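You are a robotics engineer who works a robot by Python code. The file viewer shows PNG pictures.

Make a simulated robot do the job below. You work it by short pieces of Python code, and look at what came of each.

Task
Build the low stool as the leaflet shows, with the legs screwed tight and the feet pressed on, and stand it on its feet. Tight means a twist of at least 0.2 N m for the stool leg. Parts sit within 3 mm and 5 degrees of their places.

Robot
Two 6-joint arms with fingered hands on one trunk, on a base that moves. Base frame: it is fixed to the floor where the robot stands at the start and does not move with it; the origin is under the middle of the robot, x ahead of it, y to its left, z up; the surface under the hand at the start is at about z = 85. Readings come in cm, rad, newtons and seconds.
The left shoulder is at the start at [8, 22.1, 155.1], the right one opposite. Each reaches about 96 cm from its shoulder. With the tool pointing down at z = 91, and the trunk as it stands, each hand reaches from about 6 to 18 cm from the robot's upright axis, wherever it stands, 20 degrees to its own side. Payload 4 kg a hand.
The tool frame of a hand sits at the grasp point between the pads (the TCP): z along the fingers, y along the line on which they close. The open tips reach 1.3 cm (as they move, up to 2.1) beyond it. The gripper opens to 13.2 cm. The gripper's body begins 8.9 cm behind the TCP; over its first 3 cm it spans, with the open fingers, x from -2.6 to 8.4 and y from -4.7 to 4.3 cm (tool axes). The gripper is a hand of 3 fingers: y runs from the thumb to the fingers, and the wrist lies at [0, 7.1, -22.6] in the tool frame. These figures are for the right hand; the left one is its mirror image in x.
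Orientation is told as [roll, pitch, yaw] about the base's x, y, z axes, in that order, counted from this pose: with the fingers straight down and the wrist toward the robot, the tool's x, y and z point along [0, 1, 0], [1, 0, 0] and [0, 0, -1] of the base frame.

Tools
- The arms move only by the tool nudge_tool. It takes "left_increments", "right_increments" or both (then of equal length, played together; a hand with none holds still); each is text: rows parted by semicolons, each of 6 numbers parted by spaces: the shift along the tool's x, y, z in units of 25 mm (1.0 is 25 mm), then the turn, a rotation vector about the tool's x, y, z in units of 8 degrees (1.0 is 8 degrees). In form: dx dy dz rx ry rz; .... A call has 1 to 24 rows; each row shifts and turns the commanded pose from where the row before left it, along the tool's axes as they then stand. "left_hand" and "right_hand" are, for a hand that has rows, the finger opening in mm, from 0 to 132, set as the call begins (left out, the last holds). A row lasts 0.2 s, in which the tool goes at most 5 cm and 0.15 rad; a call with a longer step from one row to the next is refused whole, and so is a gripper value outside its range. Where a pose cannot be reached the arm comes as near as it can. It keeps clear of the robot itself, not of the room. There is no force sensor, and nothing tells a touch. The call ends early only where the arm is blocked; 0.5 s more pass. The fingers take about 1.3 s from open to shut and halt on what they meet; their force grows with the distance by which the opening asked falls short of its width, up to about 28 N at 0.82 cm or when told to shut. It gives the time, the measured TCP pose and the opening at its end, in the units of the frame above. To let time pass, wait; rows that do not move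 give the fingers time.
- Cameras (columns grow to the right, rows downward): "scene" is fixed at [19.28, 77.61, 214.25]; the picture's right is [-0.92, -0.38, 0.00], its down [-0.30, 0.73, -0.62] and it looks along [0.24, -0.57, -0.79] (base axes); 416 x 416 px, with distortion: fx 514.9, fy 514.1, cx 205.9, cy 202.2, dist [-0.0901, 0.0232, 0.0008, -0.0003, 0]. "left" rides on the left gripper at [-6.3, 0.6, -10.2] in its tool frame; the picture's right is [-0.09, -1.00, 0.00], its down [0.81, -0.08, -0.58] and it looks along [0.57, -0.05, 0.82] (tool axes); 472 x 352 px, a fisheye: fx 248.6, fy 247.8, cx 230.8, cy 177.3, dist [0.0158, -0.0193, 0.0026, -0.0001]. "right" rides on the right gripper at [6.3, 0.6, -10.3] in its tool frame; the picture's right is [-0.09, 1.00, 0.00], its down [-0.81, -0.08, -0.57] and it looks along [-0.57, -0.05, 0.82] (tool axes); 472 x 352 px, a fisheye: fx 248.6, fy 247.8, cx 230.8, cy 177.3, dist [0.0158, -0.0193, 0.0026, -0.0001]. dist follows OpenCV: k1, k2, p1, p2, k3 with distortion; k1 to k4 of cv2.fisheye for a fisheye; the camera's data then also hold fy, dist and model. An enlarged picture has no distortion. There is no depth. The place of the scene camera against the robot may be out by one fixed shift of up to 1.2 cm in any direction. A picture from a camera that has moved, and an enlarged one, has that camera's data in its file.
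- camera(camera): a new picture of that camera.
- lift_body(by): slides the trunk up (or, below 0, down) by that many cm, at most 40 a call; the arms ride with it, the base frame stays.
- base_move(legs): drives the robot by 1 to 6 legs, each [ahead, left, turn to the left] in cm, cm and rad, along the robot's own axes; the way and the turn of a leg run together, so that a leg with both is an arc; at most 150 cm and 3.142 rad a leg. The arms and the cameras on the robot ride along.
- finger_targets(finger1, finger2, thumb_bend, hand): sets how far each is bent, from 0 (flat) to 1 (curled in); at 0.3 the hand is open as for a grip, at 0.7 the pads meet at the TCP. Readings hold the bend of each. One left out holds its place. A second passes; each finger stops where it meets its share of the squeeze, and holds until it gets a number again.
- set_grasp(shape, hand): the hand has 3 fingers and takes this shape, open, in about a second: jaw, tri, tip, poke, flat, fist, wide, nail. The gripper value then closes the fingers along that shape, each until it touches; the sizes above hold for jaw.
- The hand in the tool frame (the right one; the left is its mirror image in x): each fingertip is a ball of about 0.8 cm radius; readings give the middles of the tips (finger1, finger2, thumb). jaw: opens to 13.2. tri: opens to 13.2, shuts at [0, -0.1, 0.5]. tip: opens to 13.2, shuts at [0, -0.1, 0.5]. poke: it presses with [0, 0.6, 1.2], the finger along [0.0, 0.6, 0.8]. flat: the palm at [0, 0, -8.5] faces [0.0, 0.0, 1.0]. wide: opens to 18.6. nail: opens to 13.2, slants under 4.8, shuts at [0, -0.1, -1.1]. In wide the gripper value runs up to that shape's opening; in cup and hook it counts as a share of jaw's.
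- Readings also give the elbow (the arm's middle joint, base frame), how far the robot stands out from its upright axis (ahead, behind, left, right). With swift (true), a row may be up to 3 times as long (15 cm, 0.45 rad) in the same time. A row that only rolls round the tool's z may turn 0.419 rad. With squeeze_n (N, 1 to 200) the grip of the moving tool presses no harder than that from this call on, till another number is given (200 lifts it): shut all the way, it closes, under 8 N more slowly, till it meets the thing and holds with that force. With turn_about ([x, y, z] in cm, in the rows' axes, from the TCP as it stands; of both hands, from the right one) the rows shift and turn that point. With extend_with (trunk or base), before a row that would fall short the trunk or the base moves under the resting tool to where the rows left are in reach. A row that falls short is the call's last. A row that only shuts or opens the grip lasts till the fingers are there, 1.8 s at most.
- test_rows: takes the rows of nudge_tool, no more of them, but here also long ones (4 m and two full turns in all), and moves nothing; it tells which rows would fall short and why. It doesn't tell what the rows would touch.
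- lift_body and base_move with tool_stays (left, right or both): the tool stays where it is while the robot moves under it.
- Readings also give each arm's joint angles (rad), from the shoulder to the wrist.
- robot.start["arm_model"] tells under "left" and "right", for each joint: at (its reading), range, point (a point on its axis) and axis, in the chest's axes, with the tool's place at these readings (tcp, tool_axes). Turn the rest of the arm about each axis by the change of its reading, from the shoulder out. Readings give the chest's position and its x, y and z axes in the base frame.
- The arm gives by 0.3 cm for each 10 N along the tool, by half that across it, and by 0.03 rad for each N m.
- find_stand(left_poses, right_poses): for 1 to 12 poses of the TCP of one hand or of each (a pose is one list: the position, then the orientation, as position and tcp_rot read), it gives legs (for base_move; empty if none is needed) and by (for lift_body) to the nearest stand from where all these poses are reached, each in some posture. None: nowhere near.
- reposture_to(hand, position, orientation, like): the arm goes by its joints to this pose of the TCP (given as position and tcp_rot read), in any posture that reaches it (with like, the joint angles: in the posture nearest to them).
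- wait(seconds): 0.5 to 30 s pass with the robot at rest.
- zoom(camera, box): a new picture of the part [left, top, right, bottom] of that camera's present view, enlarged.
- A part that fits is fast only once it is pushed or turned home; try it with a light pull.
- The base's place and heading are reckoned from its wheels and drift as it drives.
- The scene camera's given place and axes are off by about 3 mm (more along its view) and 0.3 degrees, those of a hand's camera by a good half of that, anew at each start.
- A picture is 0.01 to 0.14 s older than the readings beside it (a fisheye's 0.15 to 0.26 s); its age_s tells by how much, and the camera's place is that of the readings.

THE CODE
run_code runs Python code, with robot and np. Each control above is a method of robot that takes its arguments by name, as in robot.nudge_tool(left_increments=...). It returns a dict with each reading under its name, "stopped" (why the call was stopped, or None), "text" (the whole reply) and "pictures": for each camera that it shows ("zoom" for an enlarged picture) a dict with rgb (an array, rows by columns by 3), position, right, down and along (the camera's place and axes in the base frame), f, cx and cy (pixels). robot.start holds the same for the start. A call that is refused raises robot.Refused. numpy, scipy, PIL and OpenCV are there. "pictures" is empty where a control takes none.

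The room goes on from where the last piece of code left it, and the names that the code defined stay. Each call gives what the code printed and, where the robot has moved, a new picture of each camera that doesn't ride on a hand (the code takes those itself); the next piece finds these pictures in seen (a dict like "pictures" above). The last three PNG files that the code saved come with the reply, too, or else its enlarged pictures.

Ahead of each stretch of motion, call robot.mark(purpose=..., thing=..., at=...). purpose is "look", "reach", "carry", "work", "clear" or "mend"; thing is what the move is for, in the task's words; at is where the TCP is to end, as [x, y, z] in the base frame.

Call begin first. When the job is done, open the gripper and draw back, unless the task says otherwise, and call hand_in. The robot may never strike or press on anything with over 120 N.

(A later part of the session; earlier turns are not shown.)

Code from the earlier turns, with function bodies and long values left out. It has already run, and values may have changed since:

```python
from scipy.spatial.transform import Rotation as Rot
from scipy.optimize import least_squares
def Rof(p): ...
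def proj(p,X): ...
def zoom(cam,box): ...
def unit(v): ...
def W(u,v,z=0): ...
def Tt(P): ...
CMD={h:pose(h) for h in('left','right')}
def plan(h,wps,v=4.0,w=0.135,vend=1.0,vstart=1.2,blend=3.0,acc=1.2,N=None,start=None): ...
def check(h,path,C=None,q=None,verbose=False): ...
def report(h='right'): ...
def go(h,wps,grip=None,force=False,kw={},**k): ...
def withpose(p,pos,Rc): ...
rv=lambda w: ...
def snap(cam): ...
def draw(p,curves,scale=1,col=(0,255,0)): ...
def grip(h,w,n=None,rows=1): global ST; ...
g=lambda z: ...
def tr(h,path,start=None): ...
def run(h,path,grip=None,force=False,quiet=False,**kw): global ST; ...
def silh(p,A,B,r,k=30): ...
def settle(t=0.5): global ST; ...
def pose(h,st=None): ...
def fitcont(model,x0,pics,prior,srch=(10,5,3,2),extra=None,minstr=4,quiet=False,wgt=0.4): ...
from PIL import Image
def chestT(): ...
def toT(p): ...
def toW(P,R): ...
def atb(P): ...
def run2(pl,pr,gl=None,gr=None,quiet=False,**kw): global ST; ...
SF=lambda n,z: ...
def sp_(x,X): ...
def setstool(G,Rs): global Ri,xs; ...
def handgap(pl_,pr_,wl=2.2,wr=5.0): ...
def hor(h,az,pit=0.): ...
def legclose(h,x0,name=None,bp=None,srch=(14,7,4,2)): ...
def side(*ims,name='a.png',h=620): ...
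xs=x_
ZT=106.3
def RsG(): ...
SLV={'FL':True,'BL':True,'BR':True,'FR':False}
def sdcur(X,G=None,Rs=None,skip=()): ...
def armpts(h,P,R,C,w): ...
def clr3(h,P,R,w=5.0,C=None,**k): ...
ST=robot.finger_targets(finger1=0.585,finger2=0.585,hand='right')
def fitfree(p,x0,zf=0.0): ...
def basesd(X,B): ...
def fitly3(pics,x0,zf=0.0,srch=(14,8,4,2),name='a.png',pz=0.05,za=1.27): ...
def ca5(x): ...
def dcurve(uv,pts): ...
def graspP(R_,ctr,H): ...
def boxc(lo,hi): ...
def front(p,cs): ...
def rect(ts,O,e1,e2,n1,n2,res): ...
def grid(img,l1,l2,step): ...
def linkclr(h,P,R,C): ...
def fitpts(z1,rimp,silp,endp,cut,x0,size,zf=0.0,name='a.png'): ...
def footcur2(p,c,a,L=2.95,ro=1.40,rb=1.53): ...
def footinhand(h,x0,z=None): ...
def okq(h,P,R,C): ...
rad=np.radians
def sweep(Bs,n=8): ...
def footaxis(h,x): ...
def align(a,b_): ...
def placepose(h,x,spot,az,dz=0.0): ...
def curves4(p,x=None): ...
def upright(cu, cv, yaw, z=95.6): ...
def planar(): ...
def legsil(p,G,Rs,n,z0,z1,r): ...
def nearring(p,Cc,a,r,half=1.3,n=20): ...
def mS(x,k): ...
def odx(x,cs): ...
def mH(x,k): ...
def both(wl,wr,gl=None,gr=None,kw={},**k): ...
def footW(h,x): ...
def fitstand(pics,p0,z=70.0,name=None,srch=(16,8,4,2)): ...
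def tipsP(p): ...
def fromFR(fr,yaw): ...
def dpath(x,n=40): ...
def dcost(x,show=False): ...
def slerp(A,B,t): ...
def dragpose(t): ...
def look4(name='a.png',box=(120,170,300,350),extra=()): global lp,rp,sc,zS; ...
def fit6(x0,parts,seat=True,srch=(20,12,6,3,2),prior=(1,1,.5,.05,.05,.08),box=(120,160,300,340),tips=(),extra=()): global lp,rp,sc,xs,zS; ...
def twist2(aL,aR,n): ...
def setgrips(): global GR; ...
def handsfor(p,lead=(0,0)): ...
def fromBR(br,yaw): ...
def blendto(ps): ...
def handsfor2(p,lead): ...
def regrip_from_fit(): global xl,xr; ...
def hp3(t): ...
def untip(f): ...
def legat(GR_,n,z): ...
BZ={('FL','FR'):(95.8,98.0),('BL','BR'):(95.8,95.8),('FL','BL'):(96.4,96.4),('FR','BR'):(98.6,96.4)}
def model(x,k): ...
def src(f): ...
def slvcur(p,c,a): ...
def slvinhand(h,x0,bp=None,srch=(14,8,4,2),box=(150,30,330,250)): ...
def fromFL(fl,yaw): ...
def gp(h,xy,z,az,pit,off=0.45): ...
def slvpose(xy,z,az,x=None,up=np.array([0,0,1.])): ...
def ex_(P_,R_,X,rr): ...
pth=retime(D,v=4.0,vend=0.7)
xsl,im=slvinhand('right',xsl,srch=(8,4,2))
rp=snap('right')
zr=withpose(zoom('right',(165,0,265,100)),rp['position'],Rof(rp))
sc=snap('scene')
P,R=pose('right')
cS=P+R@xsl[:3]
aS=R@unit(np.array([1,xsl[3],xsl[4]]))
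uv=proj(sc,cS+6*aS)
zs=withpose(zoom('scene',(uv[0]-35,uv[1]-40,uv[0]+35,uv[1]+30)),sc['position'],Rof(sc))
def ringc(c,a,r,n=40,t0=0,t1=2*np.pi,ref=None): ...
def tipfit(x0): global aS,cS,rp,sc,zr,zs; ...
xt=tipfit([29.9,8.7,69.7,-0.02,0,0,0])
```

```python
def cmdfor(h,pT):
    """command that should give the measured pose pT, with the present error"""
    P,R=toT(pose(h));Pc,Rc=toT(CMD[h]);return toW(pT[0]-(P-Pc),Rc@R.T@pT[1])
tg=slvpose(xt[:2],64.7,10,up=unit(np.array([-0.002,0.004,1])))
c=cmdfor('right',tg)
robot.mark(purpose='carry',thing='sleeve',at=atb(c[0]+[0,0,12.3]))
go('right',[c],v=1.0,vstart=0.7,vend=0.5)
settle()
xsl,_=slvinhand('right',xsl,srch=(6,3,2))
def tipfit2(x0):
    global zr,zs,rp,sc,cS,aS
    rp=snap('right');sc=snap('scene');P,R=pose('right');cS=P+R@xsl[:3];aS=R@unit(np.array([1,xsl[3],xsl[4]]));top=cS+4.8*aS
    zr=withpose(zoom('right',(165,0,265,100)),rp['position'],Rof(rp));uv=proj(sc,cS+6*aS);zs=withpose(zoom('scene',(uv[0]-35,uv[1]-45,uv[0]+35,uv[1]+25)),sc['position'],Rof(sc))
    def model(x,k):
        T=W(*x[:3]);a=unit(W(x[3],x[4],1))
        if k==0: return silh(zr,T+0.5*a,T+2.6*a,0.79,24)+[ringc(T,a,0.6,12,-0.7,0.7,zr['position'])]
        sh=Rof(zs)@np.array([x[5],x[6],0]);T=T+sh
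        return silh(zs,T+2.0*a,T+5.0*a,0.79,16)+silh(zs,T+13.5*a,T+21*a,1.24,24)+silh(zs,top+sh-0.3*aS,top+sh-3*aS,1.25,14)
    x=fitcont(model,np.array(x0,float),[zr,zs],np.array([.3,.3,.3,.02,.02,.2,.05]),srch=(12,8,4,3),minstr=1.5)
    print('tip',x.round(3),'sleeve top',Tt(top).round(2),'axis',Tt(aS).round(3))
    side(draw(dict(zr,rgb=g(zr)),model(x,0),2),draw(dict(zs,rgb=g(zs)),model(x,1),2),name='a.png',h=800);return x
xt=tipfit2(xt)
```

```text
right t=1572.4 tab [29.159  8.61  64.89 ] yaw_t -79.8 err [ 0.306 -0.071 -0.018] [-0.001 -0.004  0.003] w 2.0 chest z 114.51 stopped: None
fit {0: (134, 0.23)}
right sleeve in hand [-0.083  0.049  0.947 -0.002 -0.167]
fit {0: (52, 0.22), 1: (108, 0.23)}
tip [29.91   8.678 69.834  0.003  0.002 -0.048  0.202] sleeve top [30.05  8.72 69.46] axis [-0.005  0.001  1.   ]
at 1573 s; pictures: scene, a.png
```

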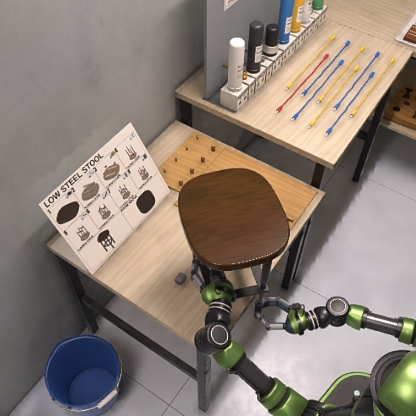

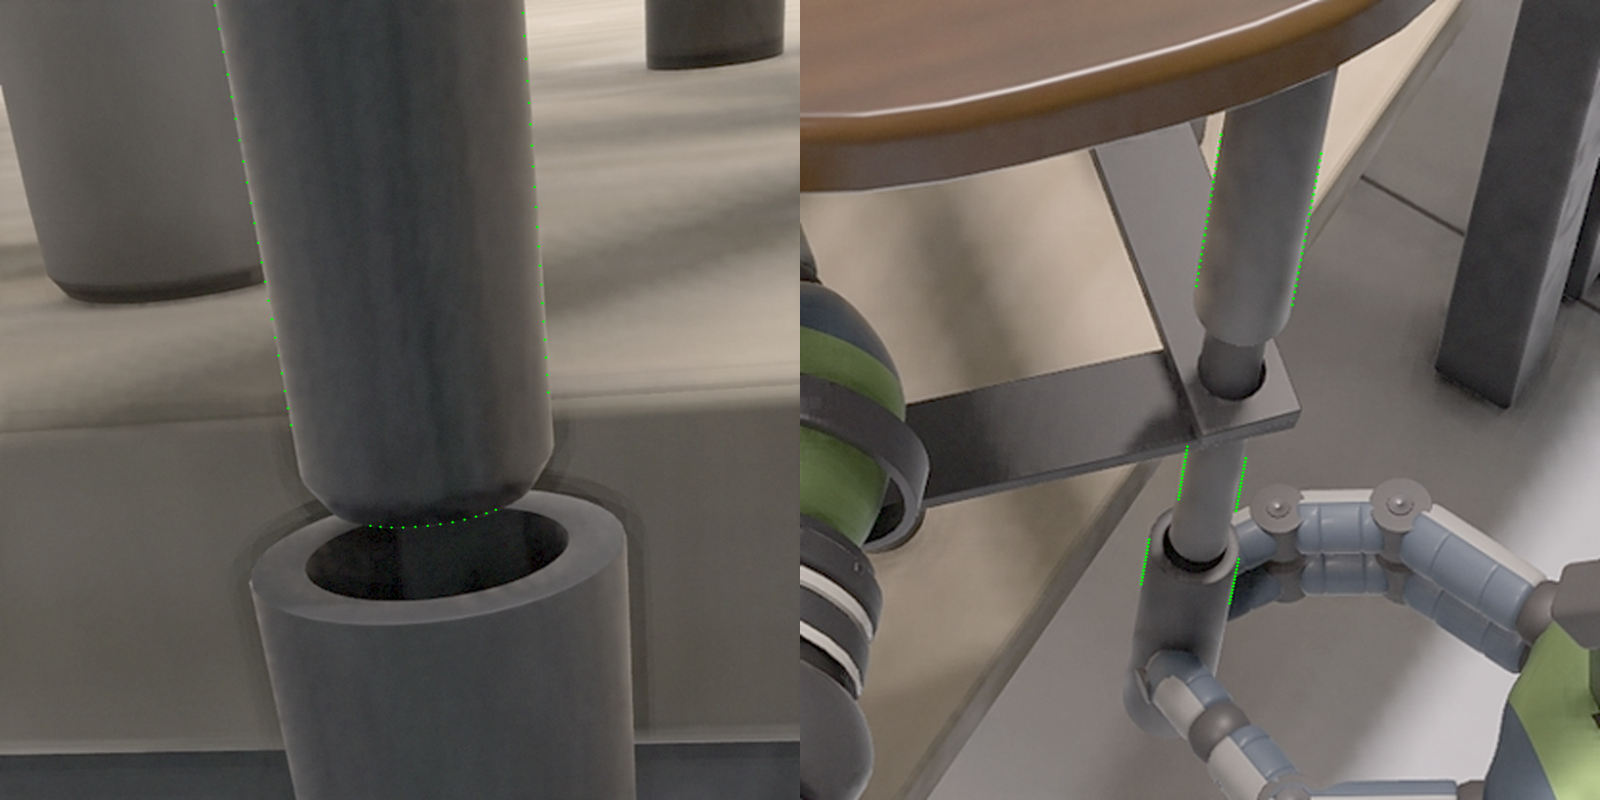

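```python
Pc,Rc=toT(CMD['right'])
path=[toW(Pc+[-0.14,-0.03,dz],Rc) for dz in (0.15,0.45,0.85,1.4,2.2,3.2,4.4,5.5,6.4,6.9)]
run('right',path)
settle()
print(ST['right_width'],ST['right_fingertips'])
xsl,im=slvinhand('right',xsl,srch=(6,3,2))
rp=snap('right');sc=snap('scene');P,R=pose('right');cS=P+R@xsl[:3];print(Tt(cS));uv=proj(sc,W(29.9,8.7,75));zs=withpose(zoom('scene',(uv[0]-45,uv[1]-45,uv[0]+35,uv[1]+35)),sc['position'],Rof(sc))
side(g(rp),g(zs),name='a.png',h=700);report('left')
```

```text
right t=1575.5 tab [28.901  8.641 71.76 ] yaw_t -79.9 err [ 0.187 -0.01  -0.048] [0.002 0.001 0.001] w 1.87 chest z 114.51 stopped: None
1.87 [[1.28, 1.76, 0.47], [-1.22, 1.65, 0.48], [0.05, -1.83, 0.44]]
fit {0: (125, 0.24)}
right sleeve in hand [-0.096  0.016  0.998 -0.003 -0.173]
[29.853  8.774 71.489]
left t=1576.0 tab [46.689 17.149 90.29 ] yaw_t 60.2 err [-0.421 -0.161  0.29 ] [-0.    -0.     0.003] w 0.01 chest z 114.51 stopped: None
at 1576 s; pictures: scene, a.png
```

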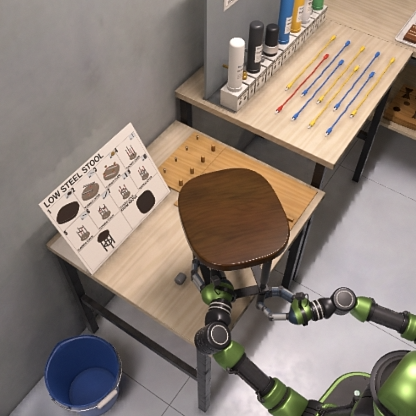

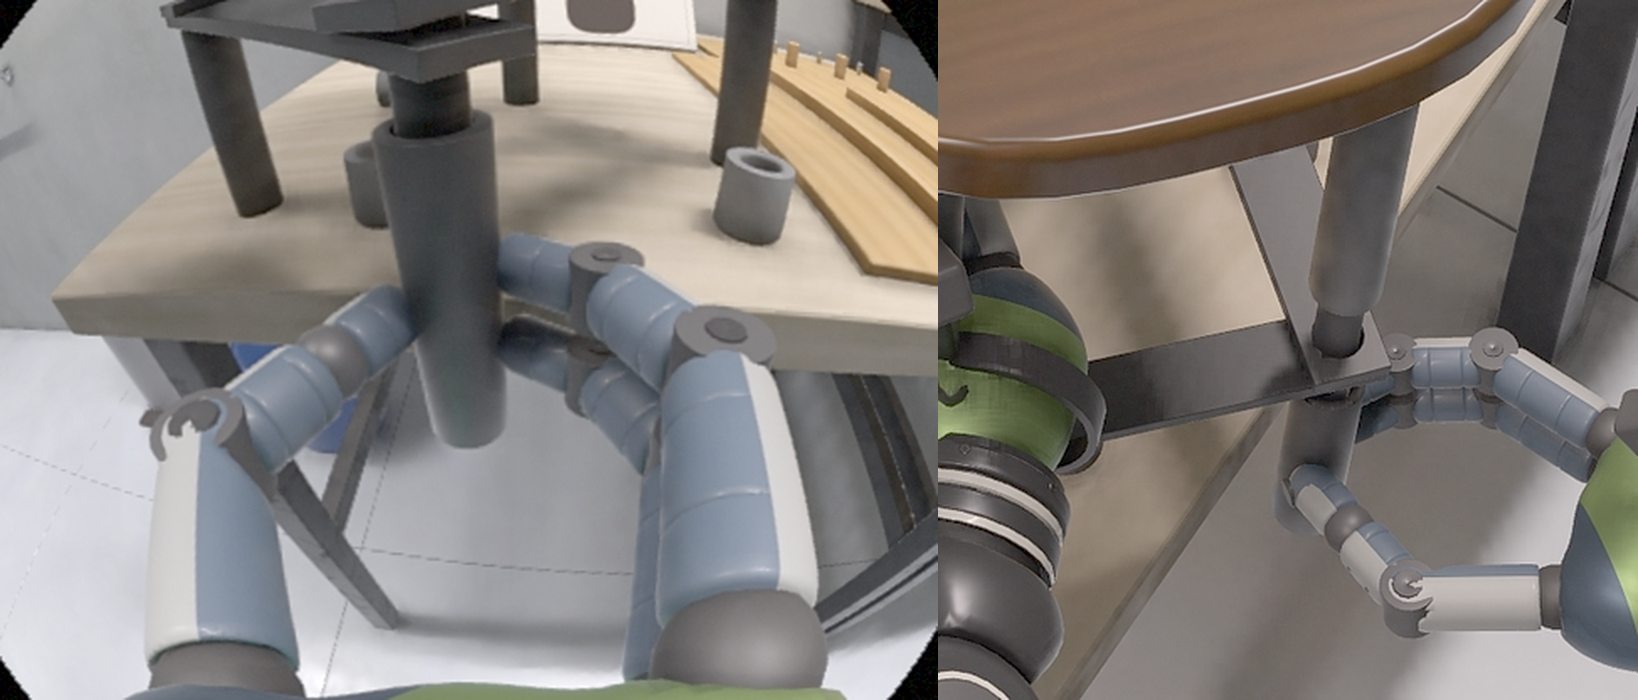

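```python
Pc,Rc=toT(CMD['right']);fw=unit(Rc[:,2]*[1,1,0])
robot.mark(purpose='reach',thing='sleeve',at=atb(toW(Pc+fw*0.8,Rc)[0]))
run('right',[toW(Pc+fw*0.22,Rc)],quiet=True)
run('right',[toW(Pc+fw*d,Rc) for d in (0.35,0.5,0.65,0.8)],squeeze_n=3.5)
settle()
print(ST['right_width'],ST['right_fingertips'])
xsl,im=slvinhand('right',xsl+[0,0,-0.25,0,0],srch=(12,6,3,2))
P,R=pose('right');print(Tt(P+R@xsl[:3]));report('left');report('right')
Image.fromarray(im).save('a.png')
```

```text
right t=1578.1 tab [29.554  8.721 71.71 ] yaw_t -79.9 err [ 0.052 -0.069 -0.098] [ 0.002 -0.001  0.001] w 2.1 chest z 114.62 stopped: None
2.11 [[1.19, 1.65, 0.5], [-1.2, 1.75, 0.46], [0.03, -1.9, 0.41]]
fit {0: (124, 0.27)}
right sleeve in hand [-0.24   0.016  0.522 -0.002 -0.163]
[30.078  8.783 71.387]
left t=1578.6 tab [46.689 17.149 90.26 ] yaw_t 60.2 err [-0.421 -0.161  0.26 ] [0.002 0.001 0.003] w 0.01 chest z 114.62 stopped: None
right t=1578.6 tab [29.607  8.716 71.71 ] yaw_t -79.9 err [ 0.106 -0.074 -0.098] [ 0.002 -0.001  0.001] w 2.11 chest z 114.62 stopped: None
at 1579 s; pictures: scene, a.png
```

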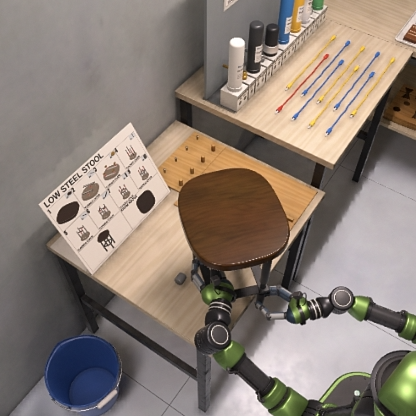

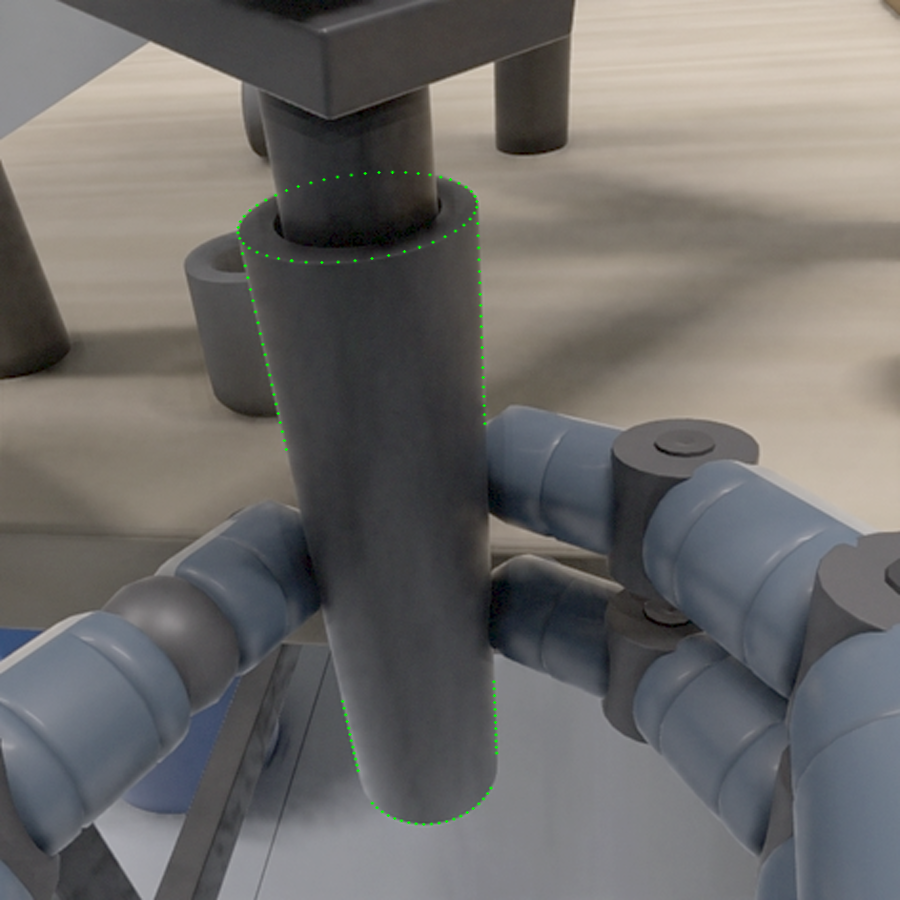

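```python
Pc,Rc=toT(CMD['right'])
robot.mark(purpose='carry',thing='sleeve',at=atb(toW(Pc+[0,0,5.8],Rc)[0]))
path=[toW(Pc-fw*0.12+[0,0,dz],Rc) for dz in (0.0,0.25,0.7,1.3,1.9,2.5,3.1,3.7,4.1,4.3)]
run('right',path,squeeze_n=200)
settle()
print(ST['right_width'],ST['right_fingertips'])
xsl,im=slvinhand('right',xsl,srch=(8,4,2))
def lookFR(z=78):
    global rp,sc,zs
    rp=snap('right');sc=snap('scene');P,R=pose('right');cS=P+R@xsl[:3];print('sleeve ctr',Tt(cS));uv=proj(sc,cS+[0,0,3]);zs=withpose(zoom('scene',(uv[0]-55,uv[1]-50,uv[0]+35,uv[1]+40)),sc['position'],Rof(sc))
    side(g(rp),draw(dict(zs,rgb=g(zs)),curves4(zs),2),name='a.png',h=700);report('left');report('right')
lookFR()
```

```text
right t=1581.1 tab [29.53   8.767 75.94 ] yaw_t -79.9 err [ 0.147 -0.002 -0.168] [0.001 0.001 0.001] w 2.02 chest z 114.57 stopped: None
2.02 [[1.19, 1.65, 0.5], [-1.2, 1.81, 0.49], [0.04, -1.75, 0.31]]
fit {0: (116, 0.27)}
right sleeve in hand [-0.306  0.088  0.469 -0.    -0.168]
sleeve ctr [29.951  8.752 75.581]
left t=1581.6 tab [46.699 17.151 90.24 ] yaw_t 60.2 err [-0.411 -0.159  0.24 ] [0.002 0.001 0.003] w 0.01 chest z 114.57 stopped: None
right t=1581.6 tab [29.53   8.767 75.96 ] yaw_t -79.9 err [ 0.147 -0.002 -0.148] [0.001 0.001 0.001] w 2.02 chest z 114.57 stopped: None
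at 1582 s; pictures: scene, a.png
```

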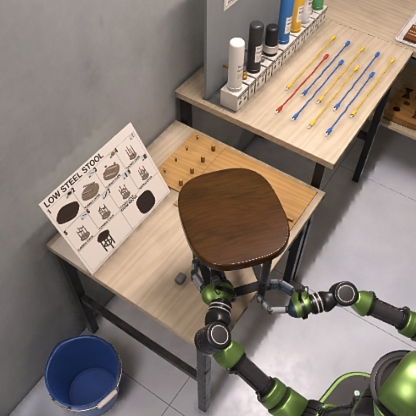

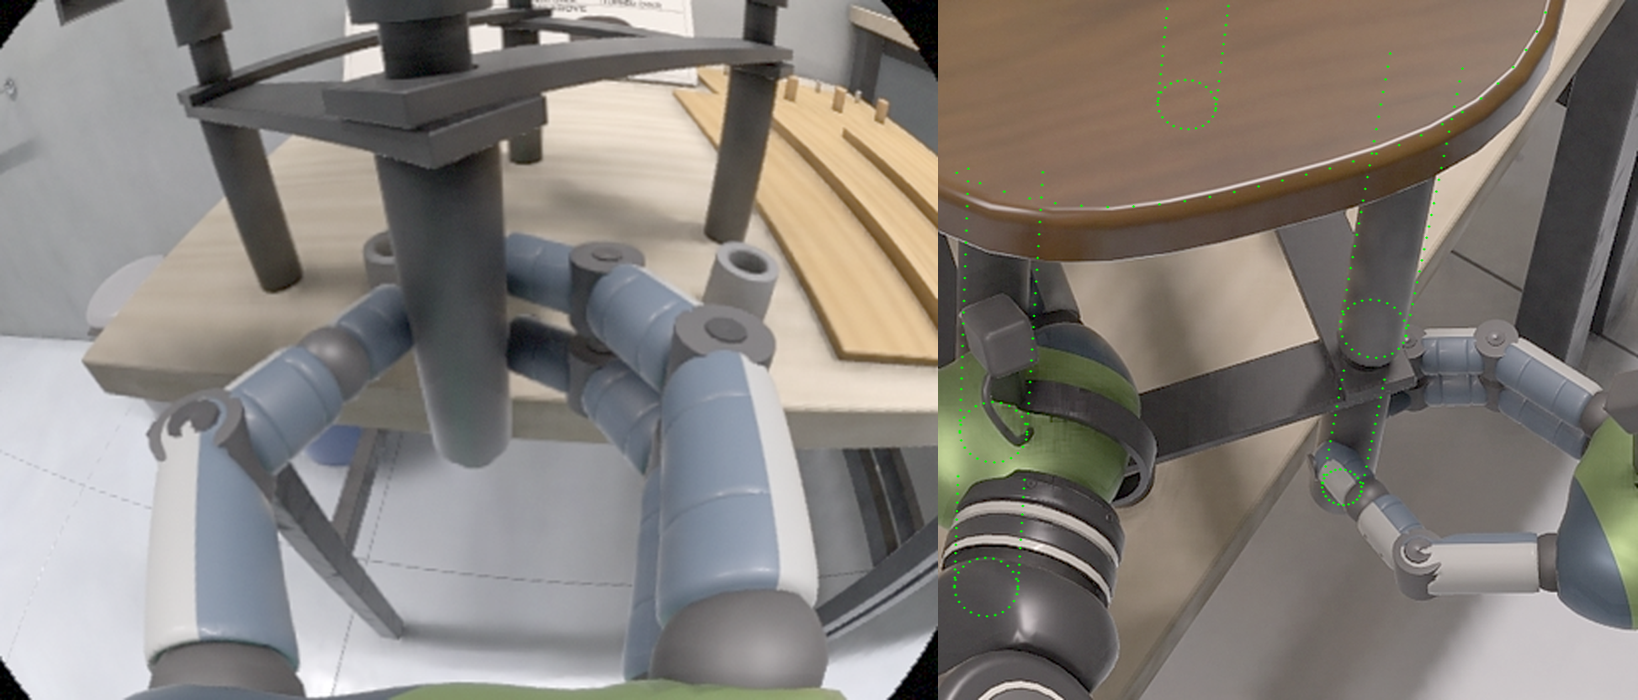

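```python
Pc,Rc=toT(CMD['right'])
run('right',[toW(Pc+[0,0,dz],Rc) for dz in (0.35,0.7,1.0,1.25,1.4)])
settle()
print(ST['right_width'],ST['right_fingertips'])
xsl,im=slvinhand('right',xsl,srch=(6,3,2))
SLV['FR']=False
PARTS3={'scene':[('FR',80,92.5,1.24)],'right':[('BR',98,105.5,1.25),('FL',98,105.5,1.25),('BL',101.5,105.5,1.25),('BR',90,93,1.24),('FL',90.5,93,1.24)]}
fit6(xs,PARTS3,srch=(8,5,3,2))
report('left');report('right');P,R=pose('right');print('sleeve ctr',Tt(P+R@xsl[:3]))
```

```text
right t=1582.9 tab [29.522  8.796 76.7  ] yaw_t -79.9 err [ 0.139  0.026 -0.808] [-0.002  0.009  0.002] w 2.02 chest z 114.62 stopped: None
2.02 [[1.19, 1.65, 0.5], [-1.2, 1.81, 0.49], [0.04, -1.75, 0.31]]
fit {0: (112, 0.25)}
right sleeve in hand [-0.294  0.093  0.455 -0.002 -0.153]
fit {0: (170, 0.7), 1: (95, 0.27)}
planar [42.08  8.67] yaw -39.3 tilt 0.5 {'FL': [44.59, -3.36, 70.39], 'BL': [54.12, 8.29, 70.27], 'BR': [39.43, 20.28, 70.21], 'FR': [29.95, 8.65, 70.33]}
left BR in tool [ 0.   -0.89 -7.93] [ 1.    -0.002  0.009]
right FR in tool [0.   0.17 0.41] [-0.986  0.008  0.169]
left t=1583.4 tab [46.8   17.273 90.12 ] yaw_t 60.2 err [-0.31  -0.037  0.12 ] [-0.002  0.006  0.003] w 0.01 chest z 114.63 stopped: None
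right t=1583.4 tab [29.535  8.789 76.73 ] yaw_t -79.8 err [ 0.152  0.019 -0.778] [-0.001  0.008  0.003] w 2.02 chest z 114.63 stopped: None
sleeve ctr [29.942  8.767 76.362]
at 1583 s; pictures: scene, b.png, a.png
```

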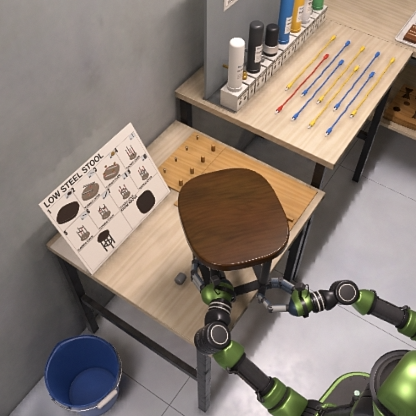

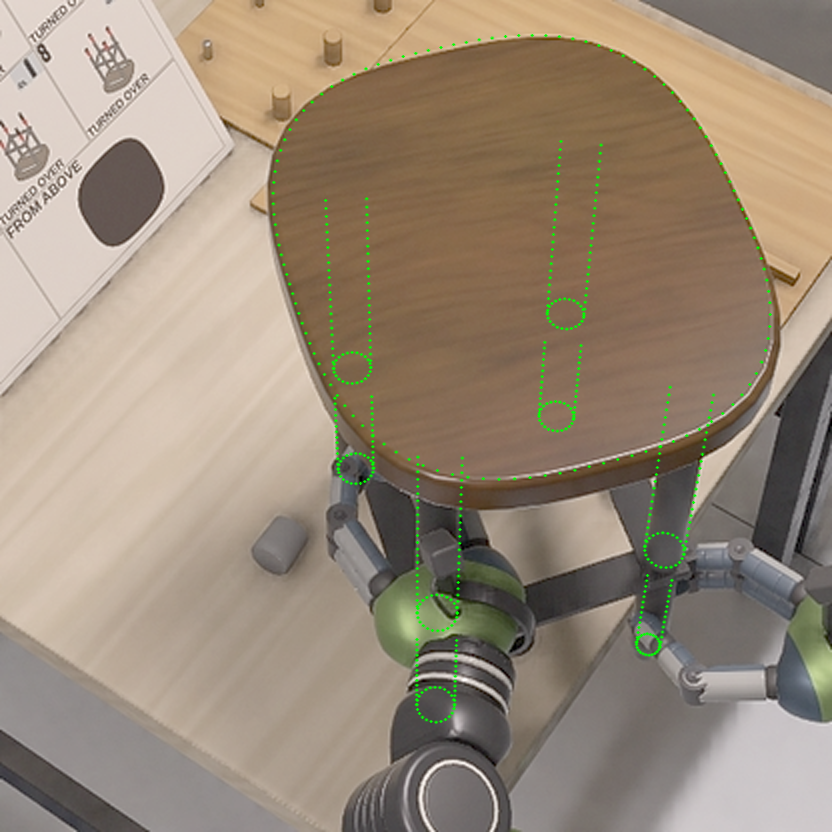

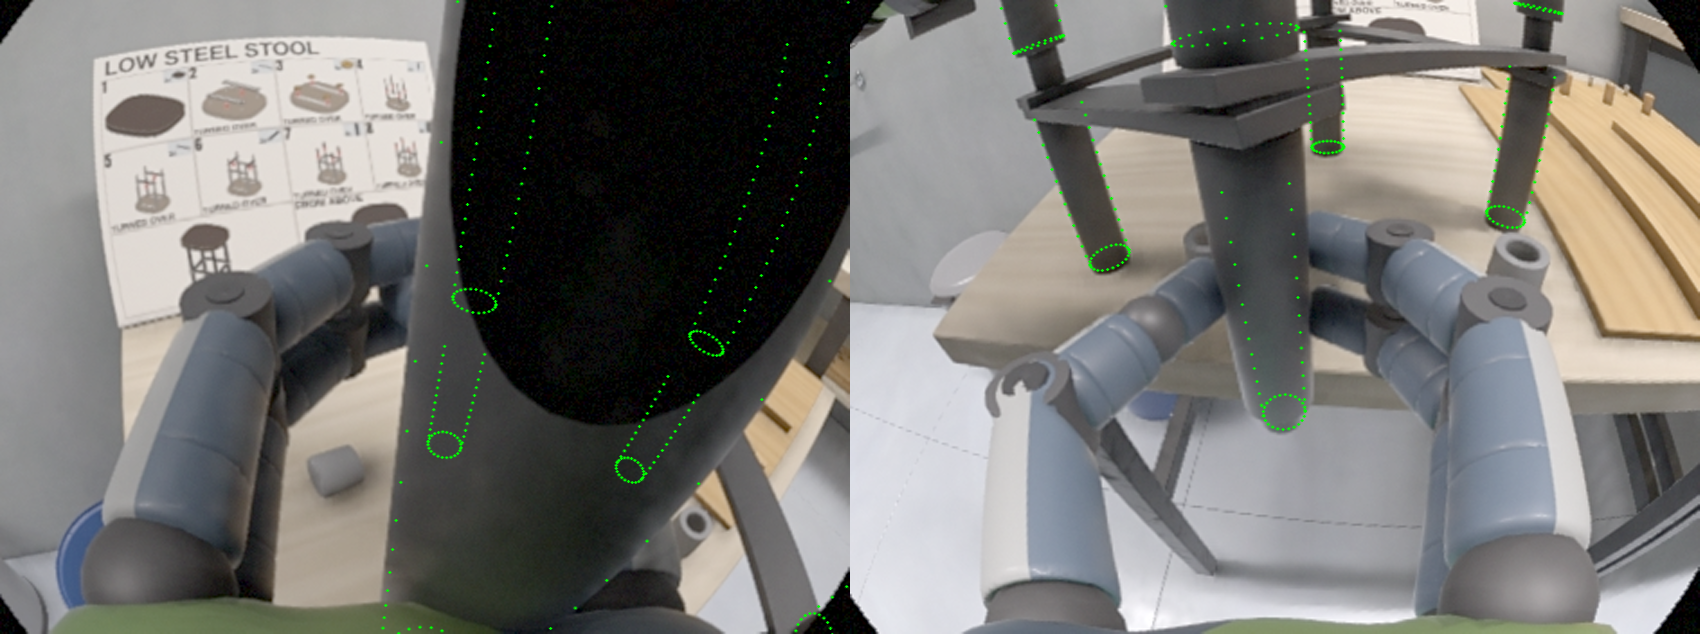

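```python
z1=withpose(zoom('right',(150,0,290,140)),rp['position'],Rof(rp));z2=withpose(zoom('right',(60,0,220,160)),rp['position'],Rof(rp));z3=withpose(zoom('right',(300,0,440,140)),rp['position'],Rof(rp))
side(g(z1),g(z2),g(z3),name='a.png',h=640)
print(ST['right_joint angles'])
```

```text
[-0.382, -0.257, 0.0, 2.042, 1.127, -0.752, 0.585]
at 1583 s; pictures: a.png
```

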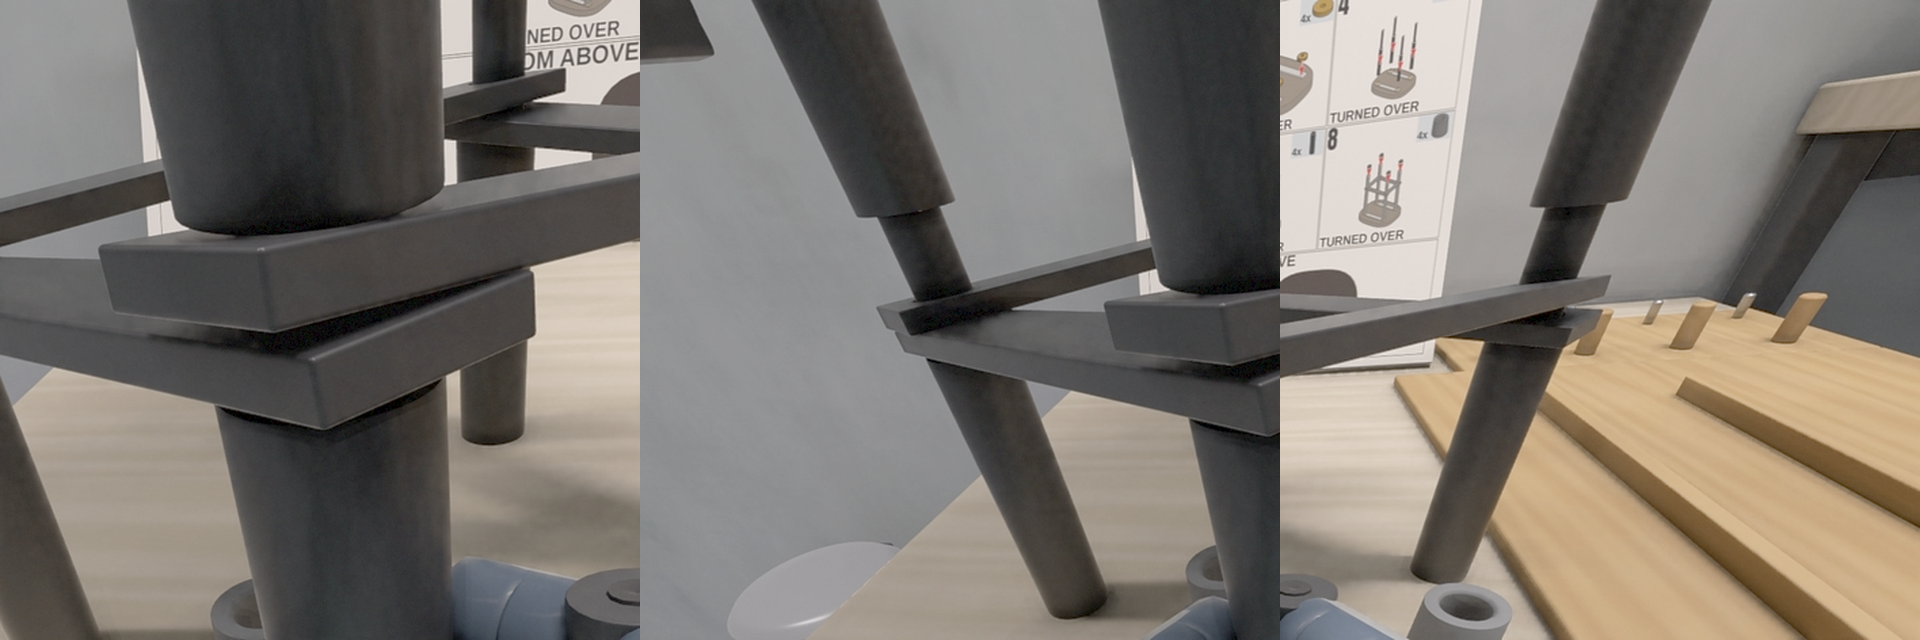

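```python
pl0=planar();pl0[:2]=np.array([42.03,8.47]);G_,R_=upright(*pl0);print(tipsP(pl0),(G_+R_@SF('FR',ZT)))
setstool(G_,R_);SLV['FR']=True
BZ[('FL','FR')]=(95.8,93.9);BZ[('FR','BR')]=(94.7,96.4)
tp=tipsP(pl0)
Pc,Rc=toT(CMD['left'])
zL=87.5
def lpose(xy,z,az,pit=-3): return np.r_[xy,z],hor('left',rad(az),rad(pit))
gBL=gp('left',tp['BL'],zL,-67,-3,0.35)
w1=(Pc-Rc[:,2]*3-Rc[:,1]*0.7,Rc);w2=(Pc-Rc[:,2]*11.6-Rc[:,1]*0.7+[0,0,-0.5],Rc)
w3=lpose((38.5,27.5),88.7,-45);w4=lpose((46.5,25.0),88,-62);w5=(gBL[0]-gBL[1][:,2]*7,gBL[1]);w6=(gBL[0]-gBL[1][:,2]*2.5,gBL[1])
pth=plan('left',[toW(*p) for p in (w1,w2,w3,w4,w5,w6)],v=3.2,vstart=0.5,vend=0.9,blend=2.5)
print(len(pth),check('left',pth),tr('left',pth))
for p in pth: print(Tt(p[0]).round(1),clr3('left',*toT(p),w=6.2),round(float(okq('left',*toT(p),chestT())),2),round(handgap(p,CMD['right'],6.2,2.2),1))
```

```text
{'FL': array([44.583, -3.359]), 'BL': array([54.131,  8.274]), 'BR': array([39.452, 20.293]), 'FR': array([29.954,  8.672])} [29.954  8.672 70.   ]
15 (0.026, 0.2, array([ 0.151,  0.735,  0.   ,  0.931,  1.555, -1.849,  0.121])) (True, 'every row is in reach')
[46.1 17.6 90. ] (0.2, 15.3, 0.68) 0.68 13.7
[44.1 18.3 90. ] (1.3, 15.7, 0.62) 0.62 13.4
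[41.5 19.7 89.8] (2.1, 16.6, 0.55) 0.55 13.1
[38.9 21.2 89.7] (1.3, 17.0, 0.48) 0.48 12.6
[37.2 23.6 89.4] (1.9, 17.0, 0.47) 0.47 13.3
[38.  26.  88.9] (2.3, 16.8, 0.33) 0.33 15.1
[39.9 27.  88.6] (2.2, 16.5, 0.19) 0.19 16.6
[42.9 26.1 88.3] (1.2, 16.2, 0.11) 0.11 17.5
[45.7 25.  88.1] (1.3, 16.0, 0.04) 0.04 18.3
[47.6 22.7 88. ] (0.9, 15.6, 0.03) 0.03 18.1
[48.9 20.  87.9] (0.5, 14.7, 0.05) 0.05 17.7
[50.2 17.2 87.9] (2.0, 14.1, 0.07) 0.07 17.4
[51.5 14.5 87.8] (2.8, 13.9, 0.1) 0.1 17.4
[52.5 12.2 87.7] (2.8, 13.9, 0.14) 0.14 17.2
[53.  10.9 87.6] (2.4, 13.8, 0.16) 0.16 17.2
at 1583 s; pictures: scene
```

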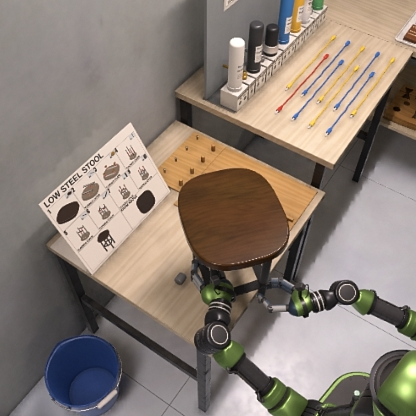

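```python
C_=chestT()
gBL=gp('left',tp['BL'],zL,-66,-3,0.35);w6=(gBL[0]-gBL[1][:,2]*2.5,gBL[1])
def mk(x): return [w1,w2]+[lpose(x[3*i:3*i+2],88.6-0.3*i,x[3*i+2]*10) for i in range(3)]+[w6]
def samp(ws,n=6):
    out=[]
    for a,b_ in zip(ws[:-1],ws[1:]):
        e=Rot.from_matrix(b_[1]@a[1].T).as_rotvec()
        out+=[(a[0]+(b_[0]-a[0])*t,rv(e*t)@a[1]) for t in np.linspace(0,1,n+1)[1:]]
    return out
x0=np.array([39.5,27.5,-4.2,47.5,24,-5.4,51.8,15.5,-6.2])
def f(x):
    r=[]
    for p in samp(mk(x)[1:]):
        X,rr,q,ex=armpts('left',*p,C_,6.2);r+=[max(0,2.3-(sdcur(X)-rr).min()),20*max(0,0.16-okq('left',*p,C_))]
    return np.r_[r,0.08*(x-x0)]
x=least_squares(f,x0).x;print(x.round(1))
pth=plan('left',[toW(*p) for p in mk(x)],v=3.2,vstart=0.5,vend=0.9,blend=2.5)
print(len(pth),check('left',pth),tr('left',pth))
for p in pth: print(Tt(p[0]).round(1),clr3('left',*toT(p),w=6.2),round(float(okq('left',*toT(p),chestT())),2),round(handgap(p,CMD['right'],6.2,2.2),1))
```

```text
[37.8 28.6 -4.7 49.1 26.  -5.3 52.7 15.7 -6.3]
16 (0.16, 0.21, array([ 0.15 ,  0.717,  0.   ,  0.963,  1.557, -1.831,  0.136])) (True, 'every row is in reach')
[46.1 17.6 90. ] (0.3, 15.3, 0.68) 0.68 13.7
[44.1 18.3 90. ] (1.3, 15.7, 0.62) 0.62 13.4
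[41.5 19.8 89.8] (2.0, 16.6, 0.54) 0.54 13.1
[38.8 21.3 89.7] (1.3, 17.0, 0.47) 0.47 12.6
[37.  23.6 89.4] (2.1, 17.0, 0.47) 0.47 13.3
[37.4 26.4 88.9] (3.0, 16.8, 0.32) 0.32 15.2
[39.2 28.2 88.6] (3.6, 16.5, 0.17) 0.17 17.1
[42.2 27.6 88.5] (2.4, 16.4, 0.17) 0.17 18.1
[45.2 26.9 88.4] (2.3, 16.3, 0.17) 0.17 19.0
[48.1 26.  88.3] (2.9, 16.2, 0.16) 0.16 20.1
[49.9 23.6 88.2] (2.5, 15.7, 0.16) 0.16 19.8
[50.9 20.7 88.1] (2.3, 14.7, 0.16) 0.16 19.0
[52.  17.8 88.1] (3.6, 14.1, 0.16) 0.16 18.6
[52.7 14.8 87.9] (3.3, 13.8, 0.16) 0.16 18.2
[52.9 12.3 87.8] (2.8, 13.7, 0.17) 0.17 17.5
[53.  10.9 87.6] (2.4, 13.7, 0.18) 0.18 17.1
at 1583 s; pictures: scene
```

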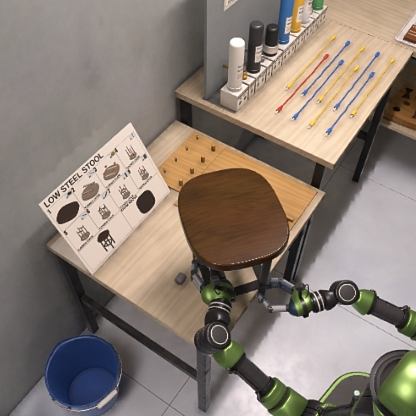

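```python
robot.mark(purpose='clear',thing='stool leg',at=atb(toW(*w2)[0]))
Pc,Rc=toT(CMD['left'])
run('left',[toW(Pc-Rc[:,2]*d-Rc[:,1]*d*0.25,Rc) for d in (0.3,0.9,1.6)],grip=62)
report('right');print(ST['left_fingertips'],ST['right_width'])
sc=snap('scene');rp=snap('right');lp=snap('left');side(g(lp),draw(dict(rp,rgb=g(rp)),curves4(rp),1.8),name='a.png',h=620)
```

```text
left t=1585.2 tab [45.341 17.766 90.03 ] yaw_t 60.1 err [-0.183  0.003  0.025] [-0.001  0.003  0.001] w 6.17 chest z 114.58 stopped: None
right t=1585.2 tab [29.535  8.789 76.74 ] yaw_t -79.8 err [ 0.152  0.019 -0.768] [-0.001  0.008  0.003] w 2.02 chest z 114.58 stopped: None
[[-1.17, 3.84, 0.6], [1.15, 3.92, 0.44], [-0.03, -4.09, 0.41]] 2.02
at 1585 s; pictures: scene, a.png
```

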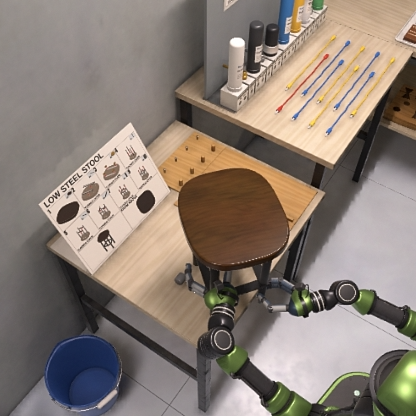

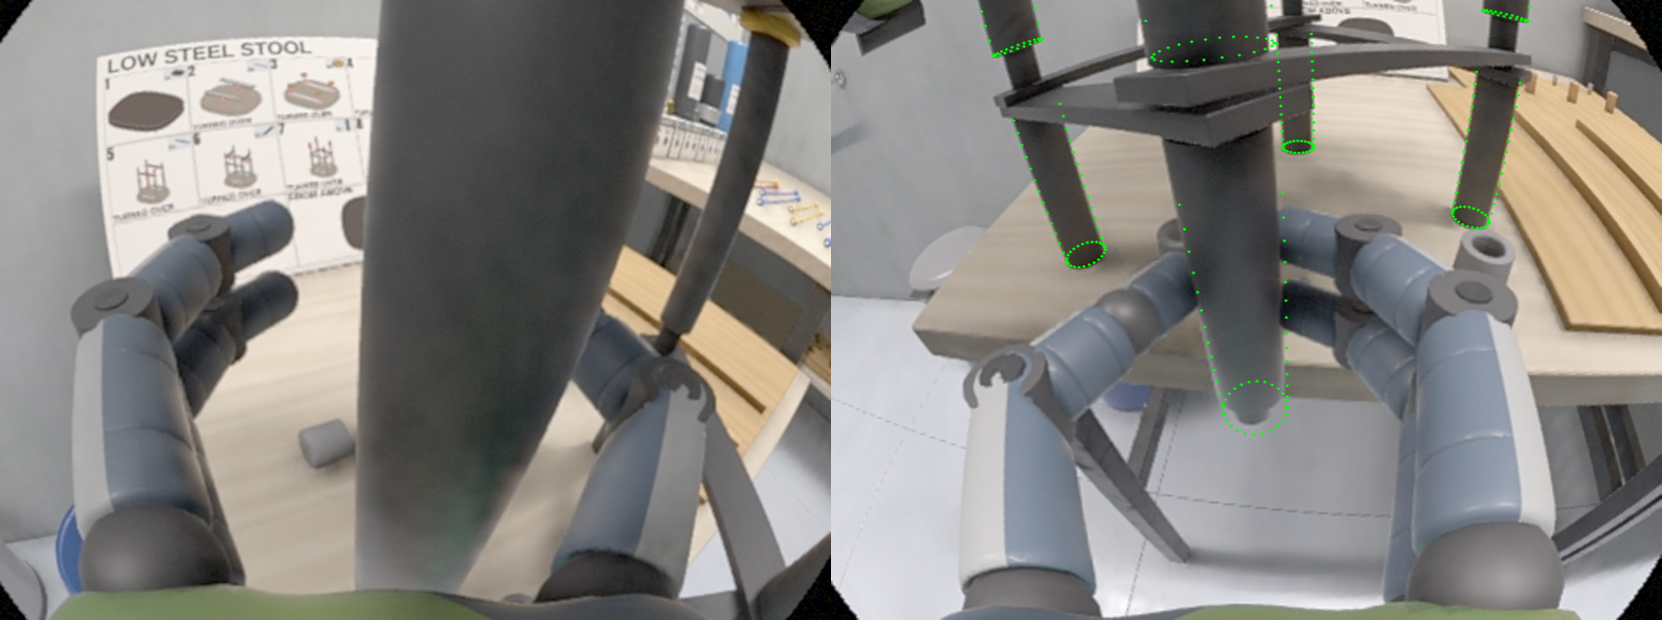

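```python
pth=plan('left',[toW(*p) for p in mk(x)],v=3.2,vstart=1.0,vend=0.9,blend=2.5)
print(min(clr3('left',*toT(p),w=6.2)[0] for p in pth[1:]))
robot.mark(purpose='reach',thing='stool leg',at=atb(toW(*gBL)[0]))
run('left',pth);settle()
report('left');report('right')
lp=snap('left');P,R=pose('left')
def legfit(h,n,parts,x0=None,bp=None,srch=(12,6,3,2)):
    bp=bp or snap(h);Rs,G=RsG()
    S=lambda x,z:sp_(xs,SF(n,z))[0]+W(x[0],x[1],0)
    model=lambda x,k:sum([silh(bp,S(x,a),S(x,b_),r,max(10,int((b_-a)*5))) for a,b_,r in parts],[])
    x=fitcont(model,np.zeros(2),[bp],np.array([.6,.6]),srch=srch,minstr=2.5);return x,Tt(S(x,89)),draw(dict(bp,rgb=g(bp)),model(x,0),2)
d_,Lb,im=legfit('left','BL',[(82,92.5,1.24)]);print(d_,Lb,R.T@(W(*Lb)-P))
Image.fromarray(im).save('a.png')
```

```text
1.3
left t=1588.7 tab [52.506 10.82  87.77 ] yaw_t 24.1 err [-0.468 -0.055  0.121] [-0.004  0.003  0.002] w 6.18 chest z 114.49 stopped: None
left t=1589.2 tab [52.51  10.842 87.77 ] yaw_t 24.1 err [-0.464 -0.033  0.121] [-0.003  0.003  0.002] w 6.18 chest z 114.49 stopped: None
right t=1589.2 tab [29.56   8.921 77.01 ] yaw_t -79.8 err [ 0.177  0.151 -0.498] [-0.     0.006  0.003] w 2.02 chest z 114.49 stopped: None
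fit {0: (104, 0.25)}
[ 0.061 -0.299] [54.192  7.975 87.3  ] [0.3   0.366 3.323]
at 1589 s; pictures: scene, a.png
```

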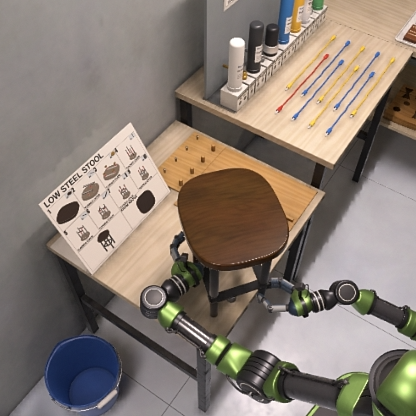

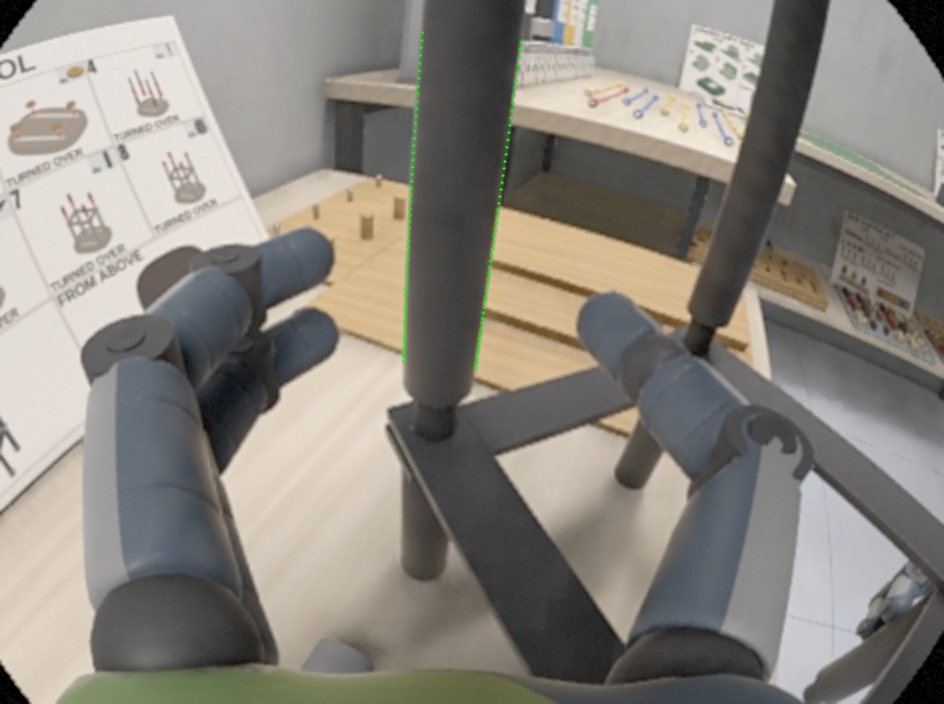

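```python
Pc,Rc=toT(CMD['left']);fw=unit(Rc[:,2]*[1,1,0])
tg=toW(Pc+fw*2.95+Rc[:,1]*0.30,Rc)
go('left',[tg],v=1.5,vstart=0.9,vend=0.5,grip=44)
settle()
xl,im=legclose('left',[0,0.37,0,-0.05]);print(ST['left_fingertips'])
Image.fromarray(im).save('a.png')
```

```text
left t=1590.4 tab [53.99   8.391 87.69 ] yaw_t 24.1 err [-0.457  0.09   0.041] [-0.004  0.003  0.002] w 4.15 chest z 114.49 stopped: None
fit {0: (88, 0.1)}
left leg in hand y,z,slopes [-0.04   0.146 -0.005 -0.053]
[[-1.22, 3.02, 0.54], [1.15, 2.94, 0.52], [-0.04, -3.12, 0.37]]
at 1591 s; pictures: scene, a.png
```

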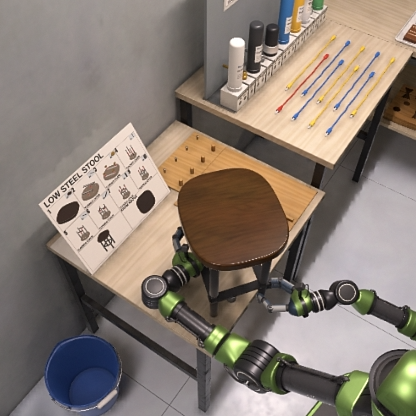

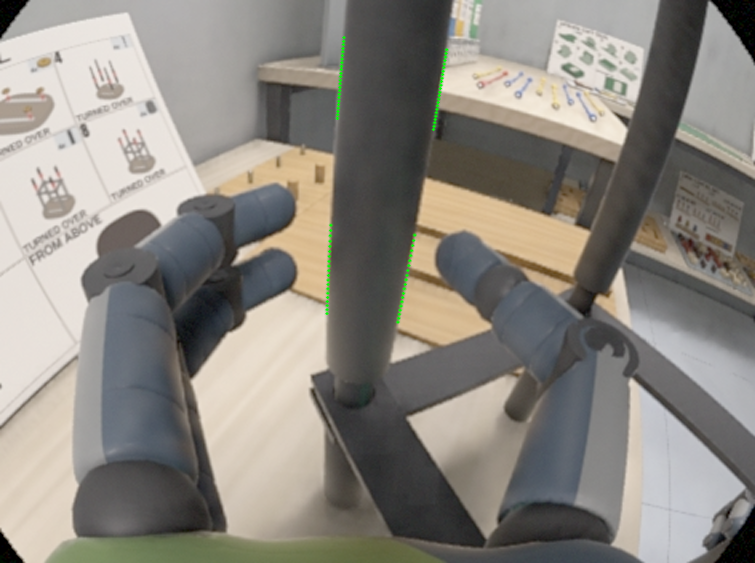

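```python
Pc,Rc=toT(CMD['left'])
run('left',[toW(Pc-fw*0.2,Rc)],quiet=True)
grip('left',0,n=200)
settle();report('left');report('right')
xl,im=legclose('left',[0,0.35,0,-0.05])
robot.mark(purpose='carry',thing='stool',at=atb(CMD['right'][0]+W(8,-6.6,0)))
cl,cr=toT(CMD['left']),toT(CMD['right'])
run2([toW(cl[0]+[0,0,1.0*t],cl[1]) for t in (0.25,0.55,0.85,1)],[toW(cr[0]+[0,0,0.5*t],cr[1]) for t in (0.25,0.55,0.85,1)])
settle();report('left');report('right');print(ST['left_width'],ST['right_width'])
xsl,im=slvinhand('right',xsl,srch=(6,3,2));P,R=pose('right');print('sleeve ctr',Tt(P+R@xsl[:3]))
PARTS4={'scene':[('FR',80,92.5,1.24),('BR',80,92.5,1.24)],'right':[('BR',98,105,1.25),('FL',98,105,1.25),('BL',101.5,105,1.25),('BR',90,93,1.24),('FL',90.5,93,1.24)],'left':[('BL',82,85,1.24),('BL',88,92.5,1.24),('FL',80,92.5,1.24)]}
fit6(xs+[0,0,0.4,0,0,0],PARTS4,srch=(8,5,3,2))
```

```text
left t=1593.1 tab [54.203  8.337 87.79 ] yaw_t 24.2 err [-0.163 -0.147  0.141] [-0.004  0.003  0.003] w 2.12 chest z 114.5 stopped: None
[[-1.23, 1.64, 0.45], [1.27, 1.61, 0.47], [-0.01, -1.81, 0.3]] [0.65, 0.65, 0.63]
left t=1593.6 tab [54.213  8.34  87.79 ] yaw_t 24.3 err [-0.153 -0.144  0.141] [-0.005  0.002  0.005] w 2.12 chest z 114.49 stopped: None
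right t=1593.6 tab [29.579  8.926 77.08 ] yaw_t -79.9 err [ 0.196  0.157 -0.428] [-0.001  0.007  0.002] w 2.02 chest z 114.49 stopped: None
fit {0: (88, 0.23)}
left leg in hand y,z,slopes [ 0.027  0.224 -0.    -0.057]
left t=1594.9 tab [54.268  8.584 88.21 ] yaw_t 24.3 err [-0.098  0.1   -0.439] [0.    0.006 0.006] w 2.12 chest z 114.54 stopped: None
right t=1594.9 tab [29.678  8.871 77.64 ] yaw_t -79.9 err [ 0.295  0.101 -0.368] [-0.001  0.007  0.002] w 2.02 chest z 114.54 stopped: None
left t=1595.4 tab [54.289  8.548 88.25 ] yaw_t 24.3 err [-0.077  0.064 -0.399] [-0.001  0.007  0.006] w 2.12 chest z 114.54 stopped: None
right t=1595.4 tab [29.708  8.838 77.65 ] yaw_t -79.9 err [ 0.325  0.068 -0.358] [-0.     0.005  0.002] w 2.02 chest z 114.54 stopped: None
2.12 2.02
fit {0: (97, 0.26)}
right sleeve in hand [-0.396  0.095  0.467 -0.034 -0.129]
sleeve ctr [30.111  8.813 77.181]
fit {0: (218, 0.49), 1: (95, 0.29), 2: (100, 0.29)}
planar [42.28  8.99] yaw -39.9 tilt 1.1 {'FL': [44.65, -3.36, 70.66], 'BL': [54.3, 8.19, 70.41], 'BR': [39.73, 20.33, 70.21], 'FR': [30.13, 8.8, 70.46]}
left BR in tool [  0.    -8.21 -17.08] [ 0.997 -0.004  0.071]
right FR in tool [ 0.   -0.02  0.46] [-0.986  0.02   0.164]
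at 1595 s; pictures: scene, b.png, a.png
```

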